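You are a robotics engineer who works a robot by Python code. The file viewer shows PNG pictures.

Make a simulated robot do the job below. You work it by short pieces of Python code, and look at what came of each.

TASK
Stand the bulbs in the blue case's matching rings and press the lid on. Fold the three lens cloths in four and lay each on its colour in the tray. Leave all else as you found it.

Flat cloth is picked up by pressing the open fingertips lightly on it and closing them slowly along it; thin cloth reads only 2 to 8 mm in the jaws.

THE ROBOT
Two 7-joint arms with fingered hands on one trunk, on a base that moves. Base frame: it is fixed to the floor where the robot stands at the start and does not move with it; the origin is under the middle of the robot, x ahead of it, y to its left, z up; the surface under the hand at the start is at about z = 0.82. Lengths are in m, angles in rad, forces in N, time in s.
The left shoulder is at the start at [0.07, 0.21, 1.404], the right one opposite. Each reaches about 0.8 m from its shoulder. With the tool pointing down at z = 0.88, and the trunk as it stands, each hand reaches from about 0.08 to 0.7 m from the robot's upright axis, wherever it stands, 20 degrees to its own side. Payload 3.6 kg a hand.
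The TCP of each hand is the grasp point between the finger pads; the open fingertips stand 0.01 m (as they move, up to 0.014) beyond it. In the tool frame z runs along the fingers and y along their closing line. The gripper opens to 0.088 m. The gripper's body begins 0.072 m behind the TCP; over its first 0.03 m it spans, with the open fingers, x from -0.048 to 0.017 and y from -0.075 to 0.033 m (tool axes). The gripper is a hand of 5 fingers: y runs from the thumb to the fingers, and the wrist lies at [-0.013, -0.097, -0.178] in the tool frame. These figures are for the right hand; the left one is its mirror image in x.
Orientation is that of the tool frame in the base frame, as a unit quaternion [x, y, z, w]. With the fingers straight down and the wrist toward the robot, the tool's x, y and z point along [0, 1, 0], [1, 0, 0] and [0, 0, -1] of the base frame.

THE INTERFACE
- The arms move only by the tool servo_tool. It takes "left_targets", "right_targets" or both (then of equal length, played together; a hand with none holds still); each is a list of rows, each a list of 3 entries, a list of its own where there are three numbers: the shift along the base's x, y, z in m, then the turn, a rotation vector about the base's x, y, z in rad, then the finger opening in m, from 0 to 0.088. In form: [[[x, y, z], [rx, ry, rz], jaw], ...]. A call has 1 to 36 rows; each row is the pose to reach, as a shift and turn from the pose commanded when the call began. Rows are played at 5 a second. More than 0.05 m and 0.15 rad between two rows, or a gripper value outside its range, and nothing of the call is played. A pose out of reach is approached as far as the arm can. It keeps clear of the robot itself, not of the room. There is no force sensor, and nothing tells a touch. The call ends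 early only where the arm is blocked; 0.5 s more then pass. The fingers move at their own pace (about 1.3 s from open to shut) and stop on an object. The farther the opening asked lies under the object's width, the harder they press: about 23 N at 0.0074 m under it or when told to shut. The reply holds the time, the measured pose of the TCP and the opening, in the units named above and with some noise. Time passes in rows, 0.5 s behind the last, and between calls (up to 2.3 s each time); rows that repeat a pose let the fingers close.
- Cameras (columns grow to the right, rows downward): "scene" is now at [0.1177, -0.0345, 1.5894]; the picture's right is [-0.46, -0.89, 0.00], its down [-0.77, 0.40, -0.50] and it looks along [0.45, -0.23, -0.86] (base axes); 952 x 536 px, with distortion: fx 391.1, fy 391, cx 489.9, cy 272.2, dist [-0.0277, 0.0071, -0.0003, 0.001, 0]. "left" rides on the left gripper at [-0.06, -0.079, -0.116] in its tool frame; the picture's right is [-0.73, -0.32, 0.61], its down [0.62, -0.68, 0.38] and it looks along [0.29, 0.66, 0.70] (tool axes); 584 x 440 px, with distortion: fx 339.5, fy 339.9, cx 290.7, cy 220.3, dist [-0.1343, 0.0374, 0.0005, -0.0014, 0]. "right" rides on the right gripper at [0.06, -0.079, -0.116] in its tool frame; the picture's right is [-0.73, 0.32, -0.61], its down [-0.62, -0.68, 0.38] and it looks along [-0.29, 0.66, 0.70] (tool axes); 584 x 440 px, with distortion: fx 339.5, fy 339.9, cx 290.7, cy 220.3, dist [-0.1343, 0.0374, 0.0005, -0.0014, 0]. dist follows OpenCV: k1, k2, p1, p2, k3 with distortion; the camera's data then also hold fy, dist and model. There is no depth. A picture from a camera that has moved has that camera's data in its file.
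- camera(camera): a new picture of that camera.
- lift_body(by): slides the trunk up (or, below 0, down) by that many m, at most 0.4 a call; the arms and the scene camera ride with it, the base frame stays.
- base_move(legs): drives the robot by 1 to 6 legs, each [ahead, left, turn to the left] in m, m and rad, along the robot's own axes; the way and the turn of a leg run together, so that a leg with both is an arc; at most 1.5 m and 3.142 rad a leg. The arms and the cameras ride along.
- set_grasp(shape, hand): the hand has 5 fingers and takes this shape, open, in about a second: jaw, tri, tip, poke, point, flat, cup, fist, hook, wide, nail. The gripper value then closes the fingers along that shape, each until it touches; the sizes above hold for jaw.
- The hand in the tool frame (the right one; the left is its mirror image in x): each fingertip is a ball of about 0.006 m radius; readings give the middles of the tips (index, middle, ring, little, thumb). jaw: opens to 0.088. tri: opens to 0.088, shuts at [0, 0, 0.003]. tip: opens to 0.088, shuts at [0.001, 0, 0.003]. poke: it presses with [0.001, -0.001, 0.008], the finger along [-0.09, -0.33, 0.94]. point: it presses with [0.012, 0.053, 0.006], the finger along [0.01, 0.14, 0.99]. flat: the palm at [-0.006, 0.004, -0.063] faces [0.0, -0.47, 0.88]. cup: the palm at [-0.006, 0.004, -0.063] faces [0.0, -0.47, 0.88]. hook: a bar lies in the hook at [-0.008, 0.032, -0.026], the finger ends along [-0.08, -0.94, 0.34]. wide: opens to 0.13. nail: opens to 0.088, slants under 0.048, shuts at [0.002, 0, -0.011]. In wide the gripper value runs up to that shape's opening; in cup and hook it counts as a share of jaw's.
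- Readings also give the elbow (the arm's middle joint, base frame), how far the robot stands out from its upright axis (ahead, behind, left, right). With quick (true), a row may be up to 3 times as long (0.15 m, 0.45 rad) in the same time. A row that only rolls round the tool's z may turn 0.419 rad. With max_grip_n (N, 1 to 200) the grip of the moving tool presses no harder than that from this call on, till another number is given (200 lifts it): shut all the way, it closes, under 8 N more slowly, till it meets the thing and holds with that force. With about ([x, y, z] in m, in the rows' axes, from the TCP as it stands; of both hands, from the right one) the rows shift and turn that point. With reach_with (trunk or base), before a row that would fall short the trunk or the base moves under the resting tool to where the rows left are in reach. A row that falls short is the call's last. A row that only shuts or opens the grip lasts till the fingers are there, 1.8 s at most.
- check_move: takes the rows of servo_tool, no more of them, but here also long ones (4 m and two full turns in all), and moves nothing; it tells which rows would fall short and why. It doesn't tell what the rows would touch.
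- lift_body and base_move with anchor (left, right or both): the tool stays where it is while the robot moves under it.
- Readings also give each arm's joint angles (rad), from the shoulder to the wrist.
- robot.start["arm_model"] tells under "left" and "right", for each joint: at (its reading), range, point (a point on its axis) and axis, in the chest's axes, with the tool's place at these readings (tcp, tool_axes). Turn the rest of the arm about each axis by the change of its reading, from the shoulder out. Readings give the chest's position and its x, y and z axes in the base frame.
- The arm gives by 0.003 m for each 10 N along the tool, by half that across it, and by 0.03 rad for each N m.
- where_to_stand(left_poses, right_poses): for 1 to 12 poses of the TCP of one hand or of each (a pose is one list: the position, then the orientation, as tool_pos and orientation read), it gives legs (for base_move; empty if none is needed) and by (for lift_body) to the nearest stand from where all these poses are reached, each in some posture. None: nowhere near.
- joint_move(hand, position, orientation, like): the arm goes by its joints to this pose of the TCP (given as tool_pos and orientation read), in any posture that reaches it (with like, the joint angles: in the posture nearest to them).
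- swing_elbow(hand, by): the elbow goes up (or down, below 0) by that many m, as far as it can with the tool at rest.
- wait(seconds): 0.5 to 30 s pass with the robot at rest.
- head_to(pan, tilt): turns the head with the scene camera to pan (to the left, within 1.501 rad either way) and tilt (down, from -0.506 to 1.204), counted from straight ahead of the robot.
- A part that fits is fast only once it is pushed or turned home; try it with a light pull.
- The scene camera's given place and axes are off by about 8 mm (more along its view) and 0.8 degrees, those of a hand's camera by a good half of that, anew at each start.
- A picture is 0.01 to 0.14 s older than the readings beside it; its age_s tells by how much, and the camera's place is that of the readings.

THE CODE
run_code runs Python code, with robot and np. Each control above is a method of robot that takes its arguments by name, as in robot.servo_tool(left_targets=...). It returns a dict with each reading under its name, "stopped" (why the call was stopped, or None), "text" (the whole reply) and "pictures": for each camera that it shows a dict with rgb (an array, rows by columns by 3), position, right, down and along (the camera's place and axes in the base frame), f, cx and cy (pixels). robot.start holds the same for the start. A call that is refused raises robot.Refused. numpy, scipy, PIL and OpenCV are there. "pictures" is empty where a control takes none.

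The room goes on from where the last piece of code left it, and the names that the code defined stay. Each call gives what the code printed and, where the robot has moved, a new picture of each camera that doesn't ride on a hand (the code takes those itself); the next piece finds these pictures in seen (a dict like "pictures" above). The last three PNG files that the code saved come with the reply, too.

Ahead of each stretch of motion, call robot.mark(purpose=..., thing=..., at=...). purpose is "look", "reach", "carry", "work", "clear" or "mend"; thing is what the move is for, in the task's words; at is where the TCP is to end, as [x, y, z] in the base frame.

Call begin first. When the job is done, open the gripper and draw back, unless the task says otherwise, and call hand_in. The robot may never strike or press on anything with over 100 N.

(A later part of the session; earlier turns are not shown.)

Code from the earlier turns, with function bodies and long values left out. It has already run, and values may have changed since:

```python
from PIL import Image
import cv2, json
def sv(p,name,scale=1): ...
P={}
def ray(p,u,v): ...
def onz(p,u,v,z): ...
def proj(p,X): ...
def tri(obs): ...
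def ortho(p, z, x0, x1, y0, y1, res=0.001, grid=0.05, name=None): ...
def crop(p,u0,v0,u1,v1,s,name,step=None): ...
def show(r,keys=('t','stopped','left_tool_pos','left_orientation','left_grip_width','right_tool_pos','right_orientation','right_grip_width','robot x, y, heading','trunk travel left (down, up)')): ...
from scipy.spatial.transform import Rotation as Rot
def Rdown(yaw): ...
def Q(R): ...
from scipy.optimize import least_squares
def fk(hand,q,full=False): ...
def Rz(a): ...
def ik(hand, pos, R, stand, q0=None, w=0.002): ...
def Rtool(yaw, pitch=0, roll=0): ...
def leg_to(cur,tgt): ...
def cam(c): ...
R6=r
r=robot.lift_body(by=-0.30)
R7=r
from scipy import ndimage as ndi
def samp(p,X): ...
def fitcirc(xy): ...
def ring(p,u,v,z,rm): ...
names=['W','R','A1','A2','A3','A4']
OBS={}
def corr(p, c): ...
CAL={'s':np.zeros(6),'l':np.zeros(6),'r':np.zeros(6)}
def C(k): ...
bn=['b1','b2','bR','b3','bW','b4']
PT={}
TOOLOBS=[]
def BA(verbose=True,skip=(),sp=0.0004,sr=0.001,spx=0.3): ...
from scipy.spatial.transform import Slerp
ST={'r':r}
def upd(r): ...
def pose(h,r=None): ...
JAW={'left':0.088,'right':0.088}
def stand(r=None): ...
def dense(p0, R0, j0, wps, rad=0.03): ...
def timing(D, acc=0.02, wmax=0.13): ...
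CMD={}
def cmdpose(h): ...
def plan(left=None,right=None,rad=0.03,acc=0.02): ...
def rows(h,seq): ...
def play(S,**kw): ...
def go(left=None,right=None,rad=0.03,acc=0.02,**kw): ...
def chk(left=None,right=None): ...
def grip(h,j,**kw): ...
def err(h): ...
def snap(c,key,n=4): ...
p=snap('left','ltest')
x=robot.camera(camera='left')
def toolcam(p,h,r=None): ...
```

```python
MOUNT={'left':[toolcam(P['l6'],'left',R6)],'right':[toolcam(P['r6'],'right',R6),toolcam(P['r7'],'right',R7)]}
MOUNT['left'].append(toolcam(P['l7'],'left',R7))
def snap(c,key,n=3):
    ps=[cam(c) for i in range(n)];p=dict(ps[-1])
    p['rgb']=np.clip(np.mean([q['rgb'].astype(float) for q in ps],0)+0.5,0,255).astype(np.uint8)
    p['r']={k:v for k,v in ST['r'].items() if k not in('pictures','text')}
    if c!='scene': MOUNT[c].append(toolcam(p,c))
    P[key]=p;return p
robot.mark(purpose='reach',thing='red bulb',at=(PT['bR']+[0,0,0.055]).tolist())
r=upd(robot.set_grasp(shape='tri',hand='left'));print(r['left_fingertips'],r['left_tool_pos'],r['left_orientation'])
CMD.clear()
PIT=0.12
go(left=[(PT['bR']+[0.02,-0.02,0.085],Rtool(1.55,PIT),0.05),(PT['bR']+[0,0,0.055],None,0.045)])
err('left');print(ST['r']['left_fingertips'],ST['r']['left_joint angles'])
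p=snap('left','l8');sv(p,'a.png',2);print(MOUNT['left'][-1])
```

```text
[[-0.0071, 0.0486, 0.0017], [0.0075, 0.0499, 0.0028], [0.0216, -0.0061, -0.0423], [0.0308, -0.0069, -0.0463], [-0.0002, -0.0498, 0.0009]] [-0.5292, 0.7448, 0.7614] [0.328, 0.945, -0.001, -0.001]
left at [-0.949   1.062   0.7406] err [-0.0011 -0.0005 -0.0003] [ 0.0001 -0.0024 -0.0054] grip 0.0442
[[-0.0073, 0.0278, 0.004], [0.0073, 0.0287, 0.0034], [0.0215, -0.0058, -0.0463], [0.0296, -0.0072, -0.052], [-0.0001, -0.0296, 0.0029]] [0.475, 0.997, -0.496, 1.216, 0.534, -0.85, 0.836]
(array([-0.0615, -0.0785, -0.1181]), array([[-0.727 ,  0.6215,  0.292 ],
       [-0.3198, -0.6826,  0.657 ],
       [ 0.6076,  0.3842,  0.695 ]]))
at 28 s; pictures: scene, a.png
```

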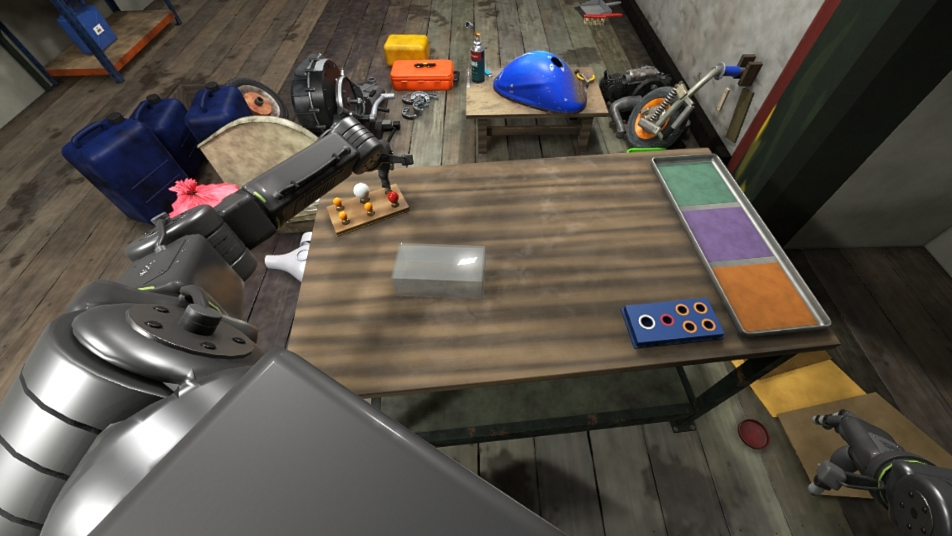

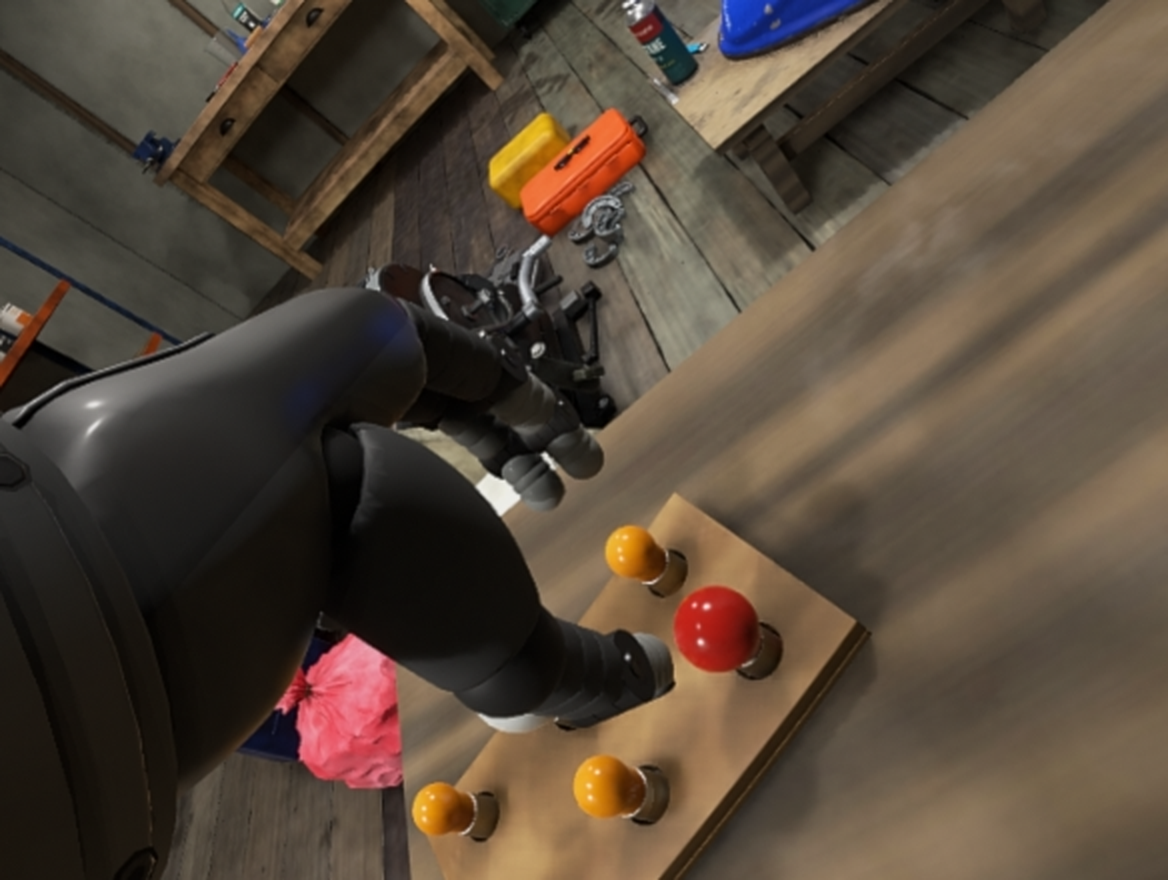

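```python
MT={'left':np.array([-0.0598,-0.0787,-0.1163]),'right':np.array([0.0598,-0.0787,-0.1163])}
def mountR(h): return Rot.from_matrix([m[1] for m in MOUNT[h][:3]]).mean().as_matrix()
MR={'left':mountR('left'),'right':mountR('right')}
def tool_of(p,h):
    Rc=np.array([p['right'],p['down'],p['along']],float).T;U,_,Vt=np.linalg.svd(Rc);R=U@Vt@MR[h].T
    return np.array(p['position'])-R@MT[h],R
def rays(p,uv):
    K=np.array([[p['f'],0,p['cx']],[0,p.get('fy',p['f']),p['cy']],[0,0,1.]])
    n=cv2.undistortPointsIter(np.array(uv,float).reshape(-1,1,2),K,np.array(p['dist'],float),None,None,(3,50,1e-9))[:,0]
    d=np.c_[n,np.ones(len(n))]@np.array([p['right'],p['down'],p['along']]);return d/np.linalg.norm(d,axis=1)[:,None]
def feat(rgb,kind):
    f=rgb.astype(float);R,G,B=f[...,0],f[...,1],f[...,2]
    if kind=='red': return (R-G)/(R+G+10)
    if kind=='amber': return (R-B)/(R+B+10)
    if kind=='white': return (B-R)/(R+B+10)
def ball(p,u,v,rpx,kind,skipdir=None,skipw=1.0,only=None):
    F=feat(p['rgb'],kind);c=np.array([u,v],float)
    if skipdir is None:
        o,d=ray(p,u,v);a=proj(p,[o+0.2*d,o+0.2*d+[0,0,-0.005]]);skipdir=np.arctan2(*(a[1]-a[0])[::-1])
    pts=[]
    for a in np.linspace(0,2*np.pi,90,endpoint=False):
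        if abs((a-skipdir+np.pi)%(2*np.pi)-np.pi)<skipw: continue
        if only is not None and not only(a): continue
        rs=np.arange(rpx*0.65,rpx*1.4,0.1);s=ndi.map_coordinates(F,[c[1]+rs*np.sin(a),c[0]+rs*np.cos(a)],order=1)
        gr=-ndi.gaussian_filter1d(s,6,order=1);j=gr.argmax()
        if 3<j<len(rs)-4: pts.append(c+rs[j]*np.array([np.cos(a),np.sin(a)]))
    pts=np.array(pts);D=rays(p,pts);rng=np.random.default_rng(0);best=None
    for it in range(300):
        i=rng.choice(len(D),3,replace=False)
        try: n=np.linalg.solve(D[i],np.ones(3))
        except: continue
        L=np.linalg.norm(n)
        if L<=1: continue
        e=(np.arccos(np.clip(D@n/L,-1,1))-np.arccos(1/L))*p['f'];sc=np.minimum(np.abs(e),0.6).sum()
        if best is None or sc<best[0]: best=(sc,np.abs(e)<0.6)
    k=best[1];n=np.linalg.lstsq(D[k],np.ones(k.sum()),rcond=None)[0];L=np.linalg.norm(n)
    return proj(p,np.array(p['position'])+0.2*n/L)[0],np.arccos(1/L),int(k.sum()),pts[k]
def overlay(p,box,s,name,circles=(),pts=(),lines=()):
    u0,v0,u1,v1=box
    crop(p,u0,v0,u1,v1,s,name);im=np.array(Image.open(name))
    T=lambda uv:(np.asarray(uv)-[u0,v0]+0.5)*s-0.5
    for X,rr in circles:
        X=np.array(X);d=X-p['position'];L=np.linalg.norm(d);d/=L;a=np.cross(d,[0.3,0.1,0.9]);a/=np.linalg.norm(a);b=np.cross(d,a)
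        an=np.linspace(0,2*np.pi,36,endpoint=False)
        for q in T(proj(p,X+rr/np.sqrt(1-(rr/L)**2)*(np.outer(np.cos(an),a)+np.outer(np.sin(an),b)))): cv2.circle(im,tuple(int(round(t)) for t in q),1,(0,255,255),-1)
    for q in pts: cv2.circle(im,tuple(int(round(t)) for t in T(q)),1,(0,255,0),-1)
    for L in lines:
        q=T(proj(p,L));cv2.polylines(im,[np.round(q).astype(np.int32)],False,(255,0,255),1,cv2.LINE_AA)
    Image.fromarray(im).save(name)
ANG={};allp=[]
for n,u,v,rp,kd in [('bR',358,314,21,'red'),('b4',315.5,276,13.5,'amber'),('b2',302,393,15.5,'amber'),('b1',219.5,404,13.5,'amber')]:
    uv,a,m,pts=ball(P['l8'],u,v,rp,kd);OBS[('l8',n)]=uv;ANG[('l8',n)]=a;allp+=list(pts);print(n,uv,a,m)
BA()
for (k,n),a in ANG.items(): print(n,np.sin(a)*np.linalg.norm(PT[n]-C(k)['position']))
T,R=tool_of(P['l8'],'left');print(T,pose('left')[0])
tips=np.array(P['l8']['r']['left_fingertips'])
overlay(C('l8'),(190,170,450,430),4,'a.png',circles=[(T+R@tips[i],0.006) for i in (0,1,4)],pts=allp)
```

```text
bR [357.5128 313.8585] 0.05874585809424262 59
b4 [315.1721 275.4849] 0.03600071391955411 41
b2 [301.6497 392.7775] 0.038568637949127224 53
b1 [217.1453 403.8569] 0.03267809014092913 48
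cost 474.53768710670465 n 78
s [ 0.0038  0.0006 -0.0021 -0.0001  0.0041  0.0121] [0.0024 0.0028 0.0027 0.0026 0.0017 0.0017]
l [-0.0014  0.0006 -0.0061 -0.0041  0.0026 -0.0071] [0.002  0.002  0.0028 0.0032 0.0028 0.0031]
r [ 0.      0.0022  0.0061 -0.0033  0.0021 -0.0056] [0.0025 0.0025 0.0037 0.0048 0.0049 0.0051]
A1 [-0.4113  0.7082  0.6631] [0.0018 0.0017 0.0031]
A2 [-0.3752  0.7074  0.6629] [0.0019 0.0017 0.0031]
A3 [-0.4123  0.6721  0.6633] [0.0018 0.0017 0.0031]
A4 [-0.3761  0.6714  0.6629] [0.0018 0.0017 0.0031]
R [-0.4479  0.6909  0.6637] [0.0018 0.0017 0.003 ]
W [-0.4868  0.6917  0.6639] [0.0018 0.0017 0.0031]
b1 [-1.1143  1.0905  0.6438] [0.0056 0.0039 0.006 ]
b2 [-1.0001  1.0409  0.685 ] [0.002  0.0023 0.0037]
b3 [-1.0728  1.0683  0.6834] [0.0022 0.003  0.0041]
b4 [-0.9633  1.1051  0.6848] [0.0018 0.0028 0.004 ]
bR [-0.9473  1.0612  0.6874] [0.0017 0.0023 0.0037]
bW [-1.0186  1.0876  0.6913] [0.0021 0.0029 0.0039]
l6 [-0.0002  0.      0.0001  0.     -0.0008  0.0002]
l7 [ 0.0002  0.     -0.0002  0.0002  0.0006  0.0003]
l8 [-0.0001 -0.     -0.     -0.0003  0.0003 -0.0008]
r6 [ 0.      0.      0.     -0.0001  0.0001 -0.0001]
s3 [-0.      0.      0.     -0.0002  0.0001 -0.0002]
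s5 [ 0.0001  0.      0.     -0.0003  0.0007  0.0003]
s6 [-0.     -0.      0.      0.     -0.0001 -0.0001]
s7 [-0.     -0.0001 -0.      0.0005 -0.0007  0.0002]
bR 0.011769830307032908
b4 0.0083356777818349
b2 0.008296400359246808
b1 0.01084548598061909
[-0.9476  1.0618  0.7425] [-0.949   1.062   0.7406]
at 28 s; pictures: a.png
```

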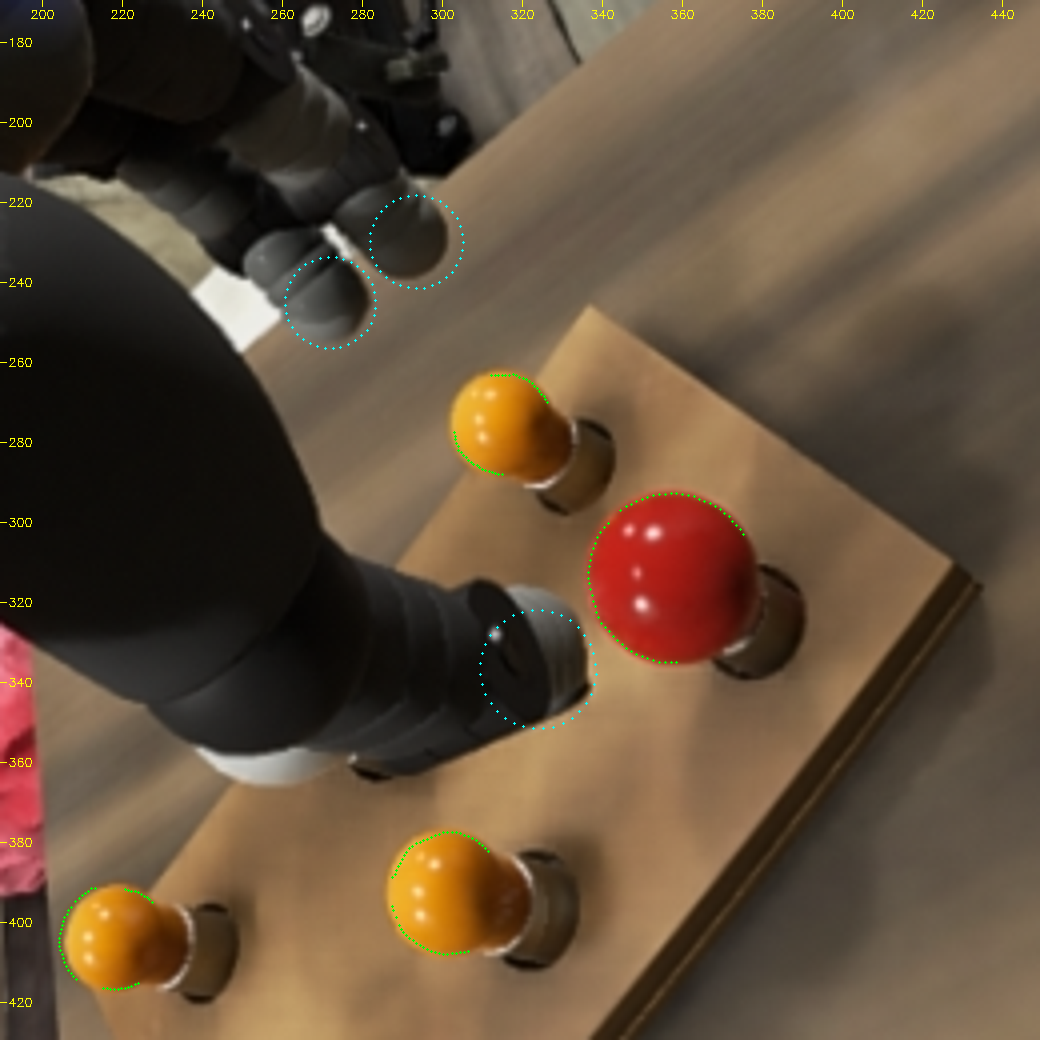

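```python
def feat(rgb,kind):
    f=rgb.astype(float);R,G,B=f[...,0],f[...,1],f[...,2]
    if kind=='red': return R-1.5*G
    if kind=='amber': return R-B
    if kind=='white': return B
OBS.pop(('l8','b1'));ANG={};PT.pop('b1');allp=[]
for n,u,v,rp,kd in [('bR',358,314,21,'red'),('b4',315.5,276,13.5,'amber'),('b2',302,393,15.5,'amber'),('b3',218.5,404,13.5,'amber')]:
    uv,a,m,pts=ball(P['l8'],u,v,rp,kd);OBS[('l8',n)]=uv;ANG[('l8',n)]=a;allp+=list(pts);print(n,uv,a,m)
sift=cv2.SIFT_create(nfeatures=4000,contrastThreshold=0.015);FE={}
def sf(k):
    if k not in FE:
        g=cv2.cvtColor(P[k]['rgb'],cv2.COLOR_RGB2GRAY);g=cv2.resize(g,None,fx=2,fy=2,interpolation=cv2.INTER_CUBIC)
        kp,d=sift.detectAndCompute(g,None);FE[k]=((np.array([q.pt for q in kp])-0.25+0.5)/2-0.5,np.sqrt(d/(d.sum(1,keepdims=True)+1e-9)),np.array([q.size for q in kp]))
    return FE[k]
PAIRS=[]
def match(a,b,th=3.0,mx=60):
    pa,da,sa=sf(a);pb,db,sb=sf(b);m=cv2.BFMatcher().knnMatch(da,db,k=2)
    m=[x for x,y in m if x.distance<0.78*y.distance and sa[x.queryIdx]<16 and sb[x.trainIdx]<16]
    if not m: return 0
    A=np.array([pa[x.queryIdx] for x in m]);B=np.array([pb[x.trainIdx] for x in m])
    e=epi(C(a),C(b),A,B);k=np.abs(e)<th
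    if a[0]==b[0]: k&=np.linalg.norm(A-B,axis=1)>4
    idx=np.where(k)[0][:]; 
    if len(idx)>mx: idx=np.random.default_rng(0).choice(idx,mx,replace=False)
    if len(idx)>=5: PAIRS.append((a,b,A[idx],B[idx]))
    return len(m),len(idx),np.round(np.median(e[idx]),2) if len(idx) else 0
def epi(p,q,A,B):
    da=rays(p,A);db=rays(q,B);t=q['position']-p['position'];t=t/np.linalg.norm(t)
    na=np.cross(t,da);nb=np.cross(t,db)
    return (na*db).sum(1)/np.sqrt((na**2).sum(1)+(nb**2).sum(1))*350
for a,b in [('l8','s7'),('l8','s6'),('l8','s2'),('l8','s5'),('l8','l6'),('l8','l7'),('l6','s6'),('l6','s7'),('l6','l7'),('l7','s7'),('s6','s7'),('s5','s6'),('s3','s6'),('s2','s3'),('s2','s5'),('s0','s1'),('r6','s7'),('r6','r7'),('r7','s7'),('r6','l6'),('r6','s6')]:
    print(a,b,match(a,b))
def BA(verbose=True,skip=(),sp=0.0002,sr=0.0004,spx=0.3):
    obs={k:v for k,v in OBS.items() if k[0] not in skip and k[1] not in skip}
    pn=sorted({n for k,n in obs});pn=[n for n in pn if sum(1 for k,m in obs if m==n)>=2]
    obs={k:v for k,v in obs.items() if k[1] in pn}
    ks=sorted({k for k,n in obs}|{x[0] for x in PAIRS}|{x[1] for x in PAIRS}|{x[0] for x in TOOLOBS})
    for n in pn:
        if n not in PT: PT[n]=tri([(C(k),*obs[(k,m)]) for k,m in obs if m==n])[0]
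    x0=np.r_[CAL['s'],CAL['l'],CAL['r'],np.zeros(6*len(ks)),np.concatenate([PT[n] for n in pn])]
    by={k:[n for kk,n in obs if kk==k] for k in ks}
    def f(x):
        cal={'s':x[:6],'l':x[6:12],'r':x[12:18]};X=dict(zip(pn,x[18+6*len(ks):].reshape(-1,3)));res=[];cp={}
        for i,k in enumerate(ks):
            d=x[18+6*i:24+6*i];p=cp[k]=corr(P[k],cal[k[0]]+d)
            if by[k]: res.append(((proj(p,[X[n] for n in by[k]])-np.array([obs[(k,n)] for n in by[k]]))/spx).ravel())
            res.append(d/np.r_[[sp]*3,[sr]*3])
        for a,b,A,B in PAIRS: res.append(epi(cp[a],cp[b],A,B)/0.4)
        for k,Xw,uv,sg in TOOLOBS: res.append((proj(corr(P[k],cal[k[0]]),Xw)[0]-uv)/sg)
        res.append(cal['s']/np.r_[0.005,0.005,0.008,[0.01]*3]);res.append(cal['l']/np.r_[0.003,0.003,0.005,[0.006]*3]);res.append(cal['r']/np.r_[0.003,0.003,0.005,[0.006]*3])
        return np.concatenate(res)
    s=least_squares(f,x0,x_scale=0.001,loss='soft_l1',f_scale=1.5,max_nfev=25);x=s.x
    CAL['s'],CAL['l'],CAL['r']=x[:6],x[6:12],x[12:18]
    for n,X in zip(pn,x[18+6*len(ks):].reshape(-1,3)):PT[n]=X
    cov=np.linalg.inv(s.jac.T@s.jac);sd=np.sqrt(np.diag(cov))
    if verbose:
        print('cost',2*s.cost,'n',len(s.fun)-len(x))
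        for i,c in enumerate('slr'):print(c,CAL[c],sd[6*i:6*i+6])
        for i,n in enumerate(pn):print(n,PT[n],sd[18+6*len(ks)+3*i:][:3])
        if verbose>1:
            for i,k in enumerate(ks):print(k,x[18+6*i:24+6*i])
for i,uv in [(0,(290,227.5)),(1,(270.5,243)),(4,(322,332.5))]: TOOLOBS.append(('l8',T+R@tips[i],np.array(uv),1.5))
BA(2)
for (k,n),a in ANG.items(): print(n,np.sin(a)*np.linalg.norm(PT[n]-C(k)['position']),proj(C(k),PT[n])[0]-OBS[(k,n)])
overlay(C('l8'),(190,170,450,430),4,'a.png',circles=[(T+R@tips[i],0.006) for i in (0,1,4)],pts=allp)
```

```text
bR [357.6632 313.9265] 0.059620560187988156 61
b4 [314.7664 275.1887] 0.036830049513517364 60
b2 [301.0588 392.582 ] 0.03973659240766921 61
b3 [218.2648 403.9508] 0.03240534206542271 62
l8 s7 (194, 60, np.float64(-0.85))
l8 s6 (151, 60, np.float64(-0.85))
l8 s2 (97, 60, np.float64(-0.48))
l8 s5 (86, 60, np.float64(-0.73))
l8 l6 (78, 35, np.float64(-0.66))
l8 l7 (51, 1, np.float64(2.38))
l6 s6 (256, 60, np.float64(-1.11))
l6 s7 (203, 60, np.float64(-0.0))
l6 l7 (200, 60, np.float64(-0.03))
l7 s7 (55, 40, np.float64(-1.27))
s6 s7 (884, 60, np.float64(0.05))
s5 s6 (307, 60, np.float64(-0.16))
s3 s6 (296, 60, np.float64(0.07))
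s2 s3 (965, 60, np.float64(0.1))
s2 s5 (576, 60, np.float64(0.25))
s0 s1 (342, 60, np.float64(-0.06))
r6 s7 (59, 29, np.float64(-0.06))
r6 r7 (162, 60, np.float64(0.47))
r7 s7 (40, 24, np.float64(0.0))
r6 l6 (80, 56, np.float64(0.53))
r6 s6 (79, 58, np.float64(-0.03))
cost 763.4028441182404 n 1166
s [ 0.0004  0.0017 -0.0013 -0.001   0.0059  0.0116] [0.0005 0.0007 0.0012 0.0006 0.0005 0.0005]
l [-0.0006  0.0026 -0.0058  0.      0.0042 -0.0006] [0.0004 0.0005 0.0013 0.0007 0.0007 0.0007]
r [-0.0059  0.0023  0.0079 -0.0045  0.0059 -0.0054] [0.0012 0.0008 0.0013 0.0009 0.001  0.0009]
A1 [-0.4126  0.707   0.6617] [0.0005 0.0009 0.0012]
A2 [-0.3768  0.7059  0.6618] [0.0005 0.0009 0.0012]
A3 [-0.4138  0.6711  0.6619] [0.0005 0.0009 0.0012]
A4 [-0.3778  0.67    0.6618] [0.0005 0.0009 0.0012]
R [-0.4491  0.6901  0.6619] [0.0005 0.0009 0.0012]
W [-0.488   0.6912  0.662 ] [0.0005 0.0009 0.0013]
b1 [-1.0581  1.023   0.6804] [0.0012 0.0017 0.0019]
b2 [-1.0031  1.042   0.6811] [0.0009 0.001  0.0015]
b3 [-1.0743  1.068   0.6803] [0.001  0.001  0.0014]
b4 [-0.9649  1.1065  0.6813] [0.0008 0.0015 0.0018]
bR [-0.9486  1.0613  0.6842] [0.0007 0.0011 0.0017]
bW [-1.02    1.0872  0.6882] [0.0012 0.0018 0.0018]
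l6 [-0.      0.0001  0.0001  0.0006 -0.0007 -0.0003]
l7 [ 0.0002 -0.0001 -0.0001  0.      0.0001 -0.0002]
l8 [-0.0002  0.     -0.     -0.0006  0.0004  0.0005]
r6 [ 0.0001  0.0001  0.     -0.0003  0.0002 -0.0001]
r7 [-0.0001 -0.0001 -0.      0.0003 -0.0002  0.0001]
s0 [-0.     -0.0001 -0.     -0.      0.     -0.    ]
s1 [-0.      0.0001  0.      0.     -0.      0.    ]
s2 [-0.      0.      0.     -0.0005 -0.0002 -0.0003]
s3 [-0.      0.     -0.      0.0001 -0.0003 -0.0001]
s5 [0.0001 0.     0.     0.0001 0.0004 0.0002]
s6 [-0.     -0.      0.      0.0001  0.0001  0.    ]
s7 [ 0.     -0.      0.      0.     -0.      0.0002]
bR 0.01206854518273051 [-0.3325  0.2842]
b4 0.00864457280090154 [-0.2961  0.2674]
b2 0.008697113132198897 [-0.458   0.2908]
b3 0.008818507273455123 [-0.3101  0.2113]
at 28 s; pictures: a.png
```

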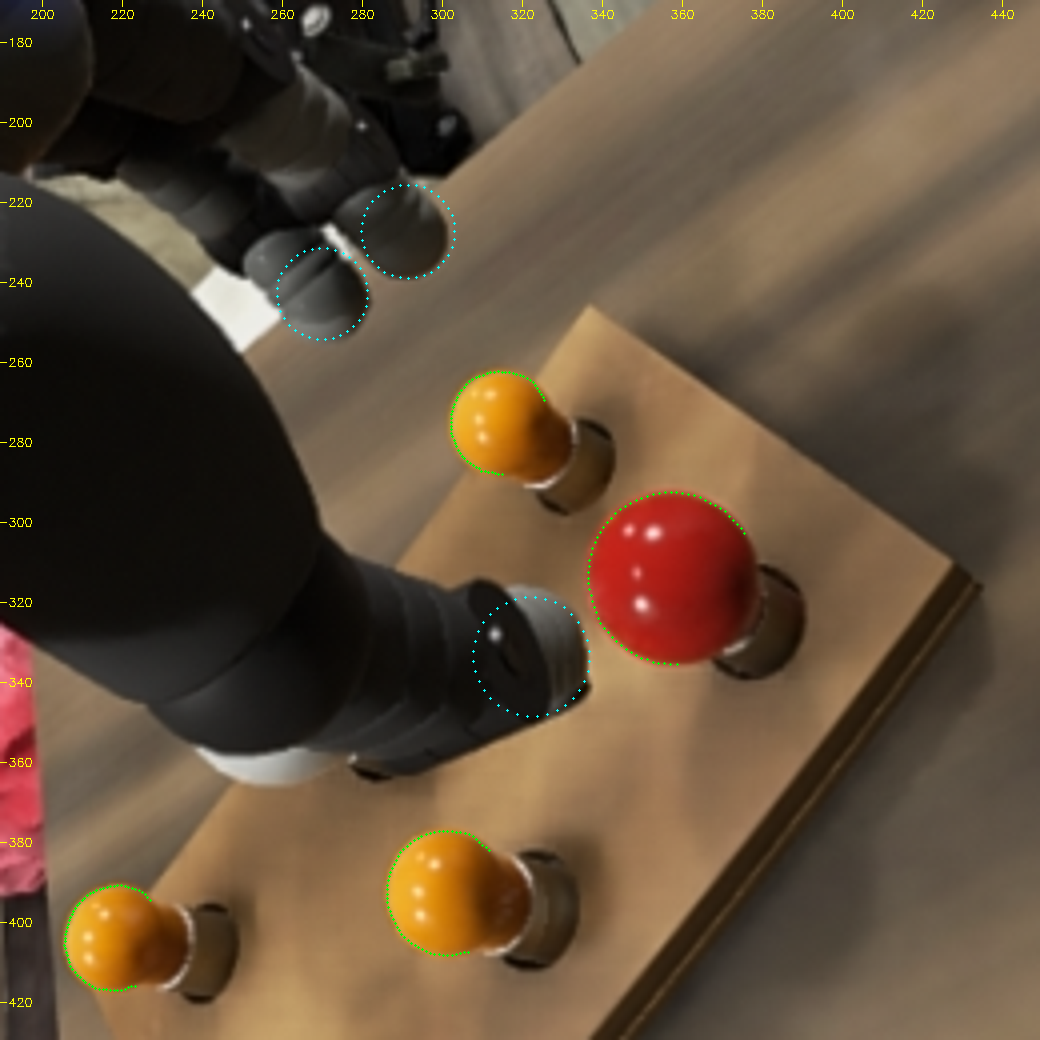

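```python
def actual(h,key=None):
    p=snap(h,key or (h[0]+'tmp'),n=3 if key else 1);return tool_of(p,h)
def rebase(h,key=None):
    # treat the settled, camera-derived tool pose as the pose from which the next shifts count
    CMD[h]=actual(h,key);return CMD[h]
CMD['left']=tool_of(P['l8'],'left')
Rg=Rtool(1.55,PIT);G=PT['bR']-Rg@[0,0,0.002]
robot.mark(purpose='reach',thing='red bulb',at=G.tolist())
go(left=[(G+[0,0,0.025],Rg,0.037,0.025),(G,Rg,0.037,0.012)])
err('left');T,R=actual('left','l9');print(T-G,Rot.from_matrix(R@Rg.T).as_rotvec())
tips=np.array(ST['r']['left_fingertips']);print(tips)
overlay(C('l9'),(170,170,430,430),4,'a.png',circles=[(T+R@tips[i],0.006) for i in (0,1,4)]+[(PT['bR'],0.0125),(PT['b4'],0.009),(PT['b2'],0.009)])
```

```text
left at [-0.9498  1.0619  0.6841] err [-0.0012  0.0008 -0.0021] [ 0.0001 -0.0024 -0.0054] grip 0.0361
[-0.0001  0.0011 -0.0014] [-0.0011 -0.0021 -0.0051]
[[-0.0073  0.0242  0.0035]
 [ 0.0071  0.0249  0.0028]
 [ 0.0209 -0.0057 -0.0471]
 [ 0.0309 -0.0066 -0.0518]
 [ 0.0005 -0.025   0.0021]]
at 29 s; pictures: scene, a.png
```

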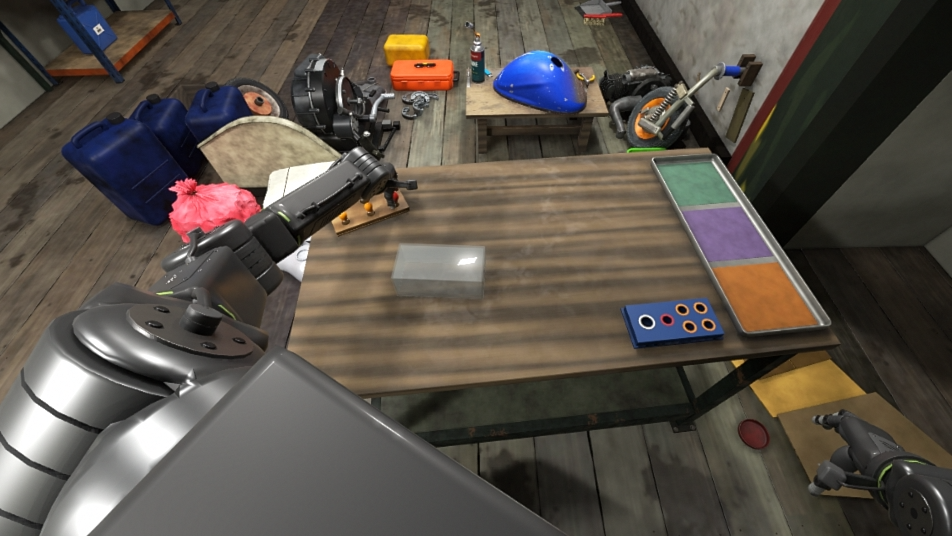

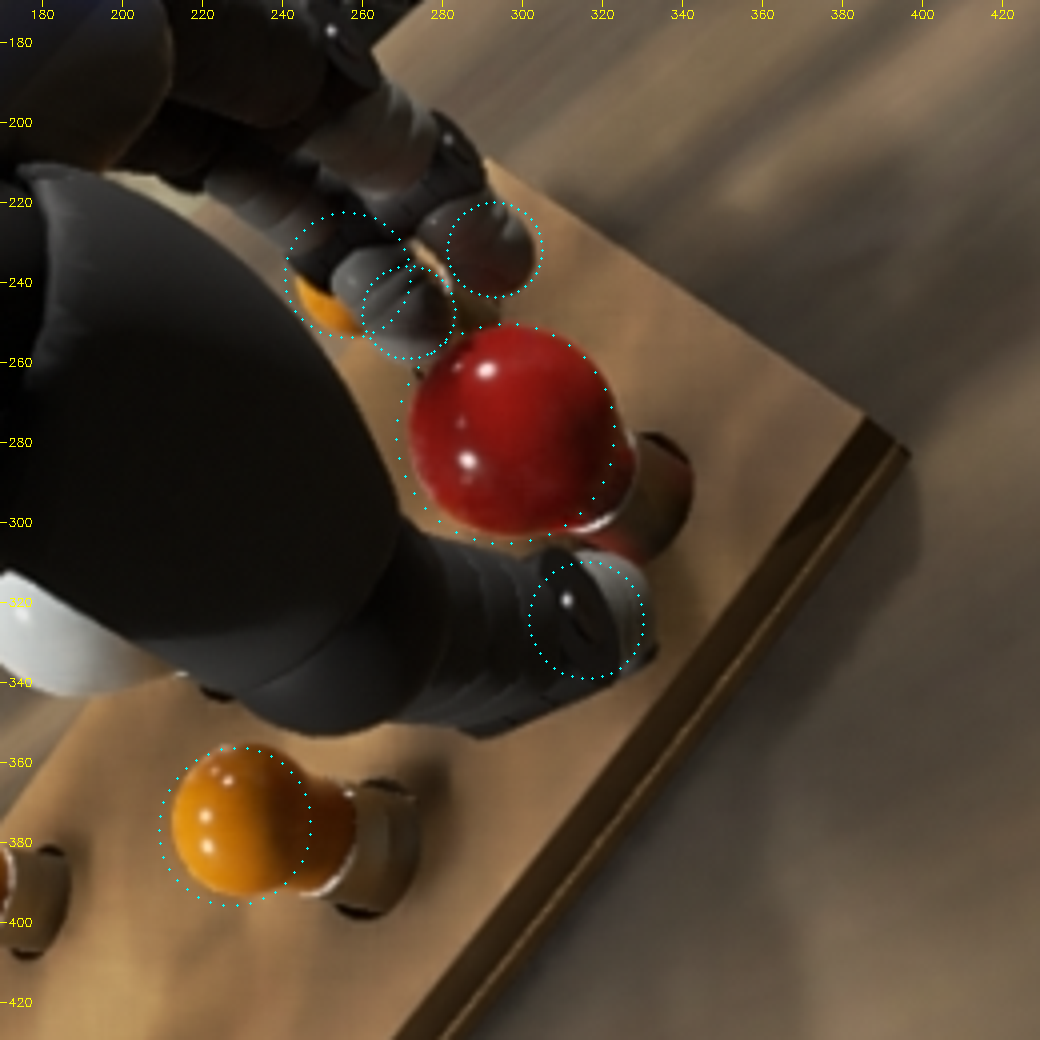

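```python
allp=[]
for n,u,v,rp,kd in [('bR',297.5,277,26,'red'),('b2',230.5,374.5,18.5,'amber')]:
    uv,a,m,pts=ball(P['l9'],u,v,rp,kd);OBS[('l9',n)]=uv;ANG[('l9',n)]=a;allp+=list(pts);print(n,uv,a,m)
    X=tri([(C(k),*OBS[(k,n)]) for k in('l8','l9')]);print(n,X,[np.sin(ANG[(k,n)])*np.linalg.norm(X[0]-C(k)['position']) for k in('l8','l9')])
    # depth from the change in size
    o8,d8=ray(C('l8'),*OBS[('l8',n)]);o9,d9=ray(C('l9'),*OBS[('l9',n)])
    v=d8/np.sin(ANG[('l8',n)])-d9/np.sin(ANG[('l9',n)]);rr=v@(o9-o8)/(v@v);print(' r from size',rr,o9+d9*rr/np.sin(ANG[('l9',n)]),(o9-o8)-rr*v)
print(match('l8','l9'),match('l9','s7'),match('l9','s6'))
BA(2)
for (k,n),a in ANG.items(): print(k,n,np.sin(a)*np.linalg.norm(PT[n]-C(k)['position']),proj(C(k),PT[n])[0]-OBS[(k,n)])
print(R.T@(PT['bR']-T))
```

```text
bR [297.99   277.0815] 0.0756075055430175 57
bR (array([-0.949 ,  1.0629,  0.6817]), [array([ 0.2, -0.4]), array([-0.3,  0.5])]) [np.float64(0.012243426310354766), np.float64(0.012132614435482582)]
 r from size 0.01246511814341969 [-0.9503  1.0658  0.6787] [-0.      0.0012 -0.    ]
b2 [230.9544 374.2707] 0.04869113544490106 47
b2 (array([-1.0046,  1.0438,  0.678 ]), [array([ 0.2, -0.7]), array([-0.2,  0.9])]) [np.float64(0.008847532182809353), np.float64(0.008789933981077306)]
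 r from size 0.008966916111266692 [-1.0066  1.0458  0.6756] [-0.0002  0.0012 -0.    ]
(706, 60, np.float64(0.43)) (130, 60, np.float64(0.4)) (88, 60, np.float64(0.35))
cost 865.1077689969768 n 1350
s [ 0.0003  0.0018 -0.0008 -0.0009  0.0062  0.0115] [0.0005 0.0007 0.0011 0.0006 0.0005 0.0005]
l [-0.0005  0.0027 -0.0054  0.      0.0039 -0.0011] [0.0004 0.0005 0.0013 0.0007 0.0007 0.0006]
r [-0.006   0.0023  0.0083 -0.0045  0.0061 -0.0055] [0.0012 0.0008 0.0012 0.0009 0.001  0.0009]
A1 [-0.4123  0.7073  0.6612] [0.0005 0.0009 0.0012]
A2 [-0.3765  0.7062  0.6614] [0.0005 0.0009 0.0012]
A3 [-0.4135  0.6713  0.6615] [0.0005 0.0009 0.0012]
A4 [-0.3775  0.6703  0.6613] [0.0005 0.0009 0.0012]
R [-0.4489  0.6904  0.6614] [0.0005 0.0008 0.0012]
W [-0.4878  0.6915  0.6614] [0.0005 0.0008 0.0013]
b1 [-1.0581  1.0237  0.6795] [0.0012 0.0017 0.0018]
b2 [-1.0035  1.0431  0.6794] [0.0008 0.0009 0.0013]
b3 [-1.0743  1.0685  0.6796] [0.001  0.001  0.0013]
b4 [-0.9648  1.1073  0.6805] [0.0008 0.0015 0.0018]
bR [-0.9487  1.0623  0.6829] [0.0006 0.0011 0.0014]
bW [-1.02    1.0879  0.6873] [0.0012 0.0018 0.0018]
l6 [-0.      0.0001  0.0001  0.0008 -0.0004 -0.0001]
l7 [ 0.0002 -0.0001 -0.0001  0.0003  0.0002 -0.    ]
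l8 [-0.     -0.0002  0.0001 -0.0004  0.0009  0.0009]
l9 [-0.0003  0.0002 -0.0001 -0.0004 -0.0006 -0.0004]
r6 [ 0.0001  0.0001  0.     -0.0003  0.0002 -0.0001]
r7 [-0.0001 -0.0001 -0.      0.0003 -0.0002  0.0001]
s0 [-0.     -0.0001 -0.      0.0001 -0.      0.    ]
s1 [-0.0001  0.0001  0.     -0.     -0.      0.    ]
s2 [-0.      0.     -0.     -0.0006 -0.0002 -0.0004]
s3 [-0.      0.     -0.      0.0002 -0.0003 -0.0001]
s5 [0.0001 0.     0.     0.     0.0005 0.0002]
s6 [-0.     -0.      0.      0.0001  0.0001  0.    ]
s7 [ 0.     -0.0001  0.      0.0001  0.0001  0.0002]
l8 bR 0.012141694236873005 [ 0.2453 -0.0903]
l8 b4 0.008670818822596627 [ 0.2103 -0.0599]
l8 b2 0.008758812426396685 [ 0.2359 -0.5162]
l8 b3 0.008826746845487662 [ 0.2086 -0.2062]
l9 bR 0.012005537096053197 [-0.9493  0.4902]
l9 b2 0.008682892560781353 [-1.0319  0.8213]
[ 0.     -0.0001  0.002 ]
at 29 s; pictures: none, as the robot has not moved
```

```python
robot.mark(purpose='reach',thing='red bulb',at=G.tolist())
r=grip('left',0.0,max_grip_n=5)
err('left');T,R=actual('left','l10');print(T-G,Rot.from_matrix(R@Rg.T).as_rotvec(),r['t'])
tips=np.array(ST['r']['left_fingertips']);print(tips)
uv,a,m,pts=ball(P['l10'],297.5,277,26,'red');print(uv,a,m)
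crop(P['l10'],230,200,400,350,6,'a.png')
g0=cv2.cvtColor(P['l9']['rgb'],cv2.COLOR_RGB2GRAY).astype(np.float32);g1=cv2.cvtColor(P['l10']['rgb'],cv2.COLOR_RGB2GRAY).astype(np.float32)
for (u,v) in [(388,275),(230,375),(300,40)]:
    w=cv2.createHanningWindow((64,64),cv2.CV_32F);print(cv2.phaseCorrelate(g0[v-32:v+32,u-32:u+32].copy(),g1[v-32:v+32,u-32:u+32].copy(),w))
```

```text
left at [-0.9498  1.0619  0.6842] err [-0.0012  0.0008 -0.002 ] [ 0.0001 -0.0024 -0.0054] grip 0.0187
[-0.0001  0.0012 -0.0012] [-0.0007 -0.0017 -0.0047] 30.4
[[-0.0075  0.0173  0.0022]
 [ 0.0071  0.0158  0.0035]
 [ 0.0215 -0.0058 -0.0477]
 [ 0.0307 -0.0067 -0.0536]
 [-0.0001 -0.0147  0.0016]]
[296.719 272.908] 0.07499567319124296 36
((0.5667089641970442, 0.10316984955326802), 1.048973934026435)
((0.14179684359669054, 0.1259895492071479), 0.8811843409202993)
((0.17091420753663655, -0.04063385194654501), 0.9709957636659965)
at 30 s; pictures: scene, a.png
```

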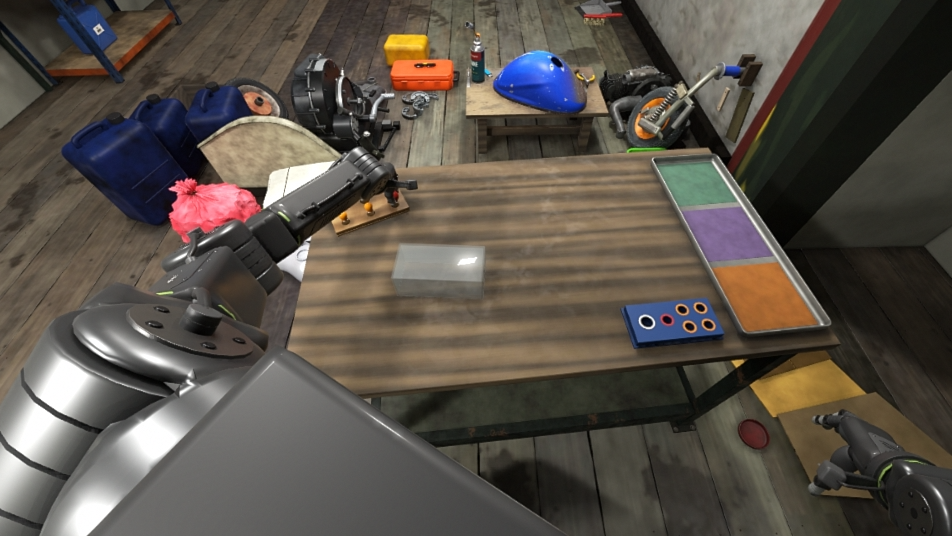

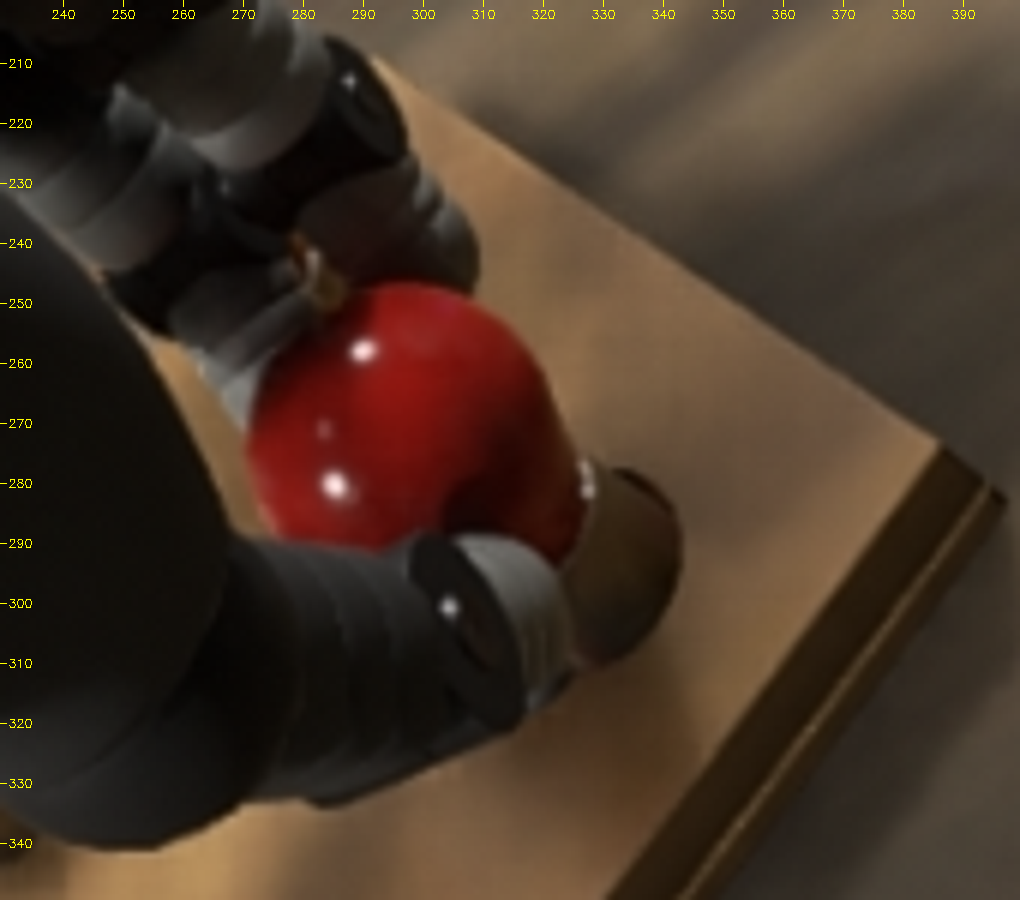

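```python
Rp=Rtool(0.8,PIT)
H=PT['R']+[0,0,0.060]-Rp@[0,0.001,0.003]
robot.mark(purpose='carry',thing='red bulb',at=H.tolist())
go(left=[(G+[0,0.0012,0.022],Rg,0.0,0.012),(G+[0,0.002,0.075],Rg,0.0,0.03),(H+[0,0,0.045],Rp,0.0),(H,Rp,0.0,0.02)])
err('left');T,R=actual('left','l11');print(T-H,Rot.from_matrix(R@Rp.T).as_rotvec(),r['t'])
print(np.array(ST['r']['left_fingertips']))
crop(P['l11'],230,170,470,400,5,'a.png');sv(P['l11'],'b.png',2)
p=snap('scene','s11');crop(p,600,250,740,360,9,'c.png')
```

```text
left at [-0.4514  0.6891  0.7235] err [-0.0016 -0.0003 -0.0008] [-0.0008  0.0013  0.0031] grip 0.0184
[-0.0007  0.0006  0.0008] [-0.0013 -0.0019  0.0014] 30.4
[[-0.0071  0.0159  0.0031]
 [ 0.0069  0.0139  0.0026]
 [ 0.0207 -0.004  -0.0531]
 [ 0.0306 -0.0055 -0.0576]
 [-0.0005 -0.0144  0.0021]]
at 36 s; pictures: scene, a.png, b.png, c.png
```

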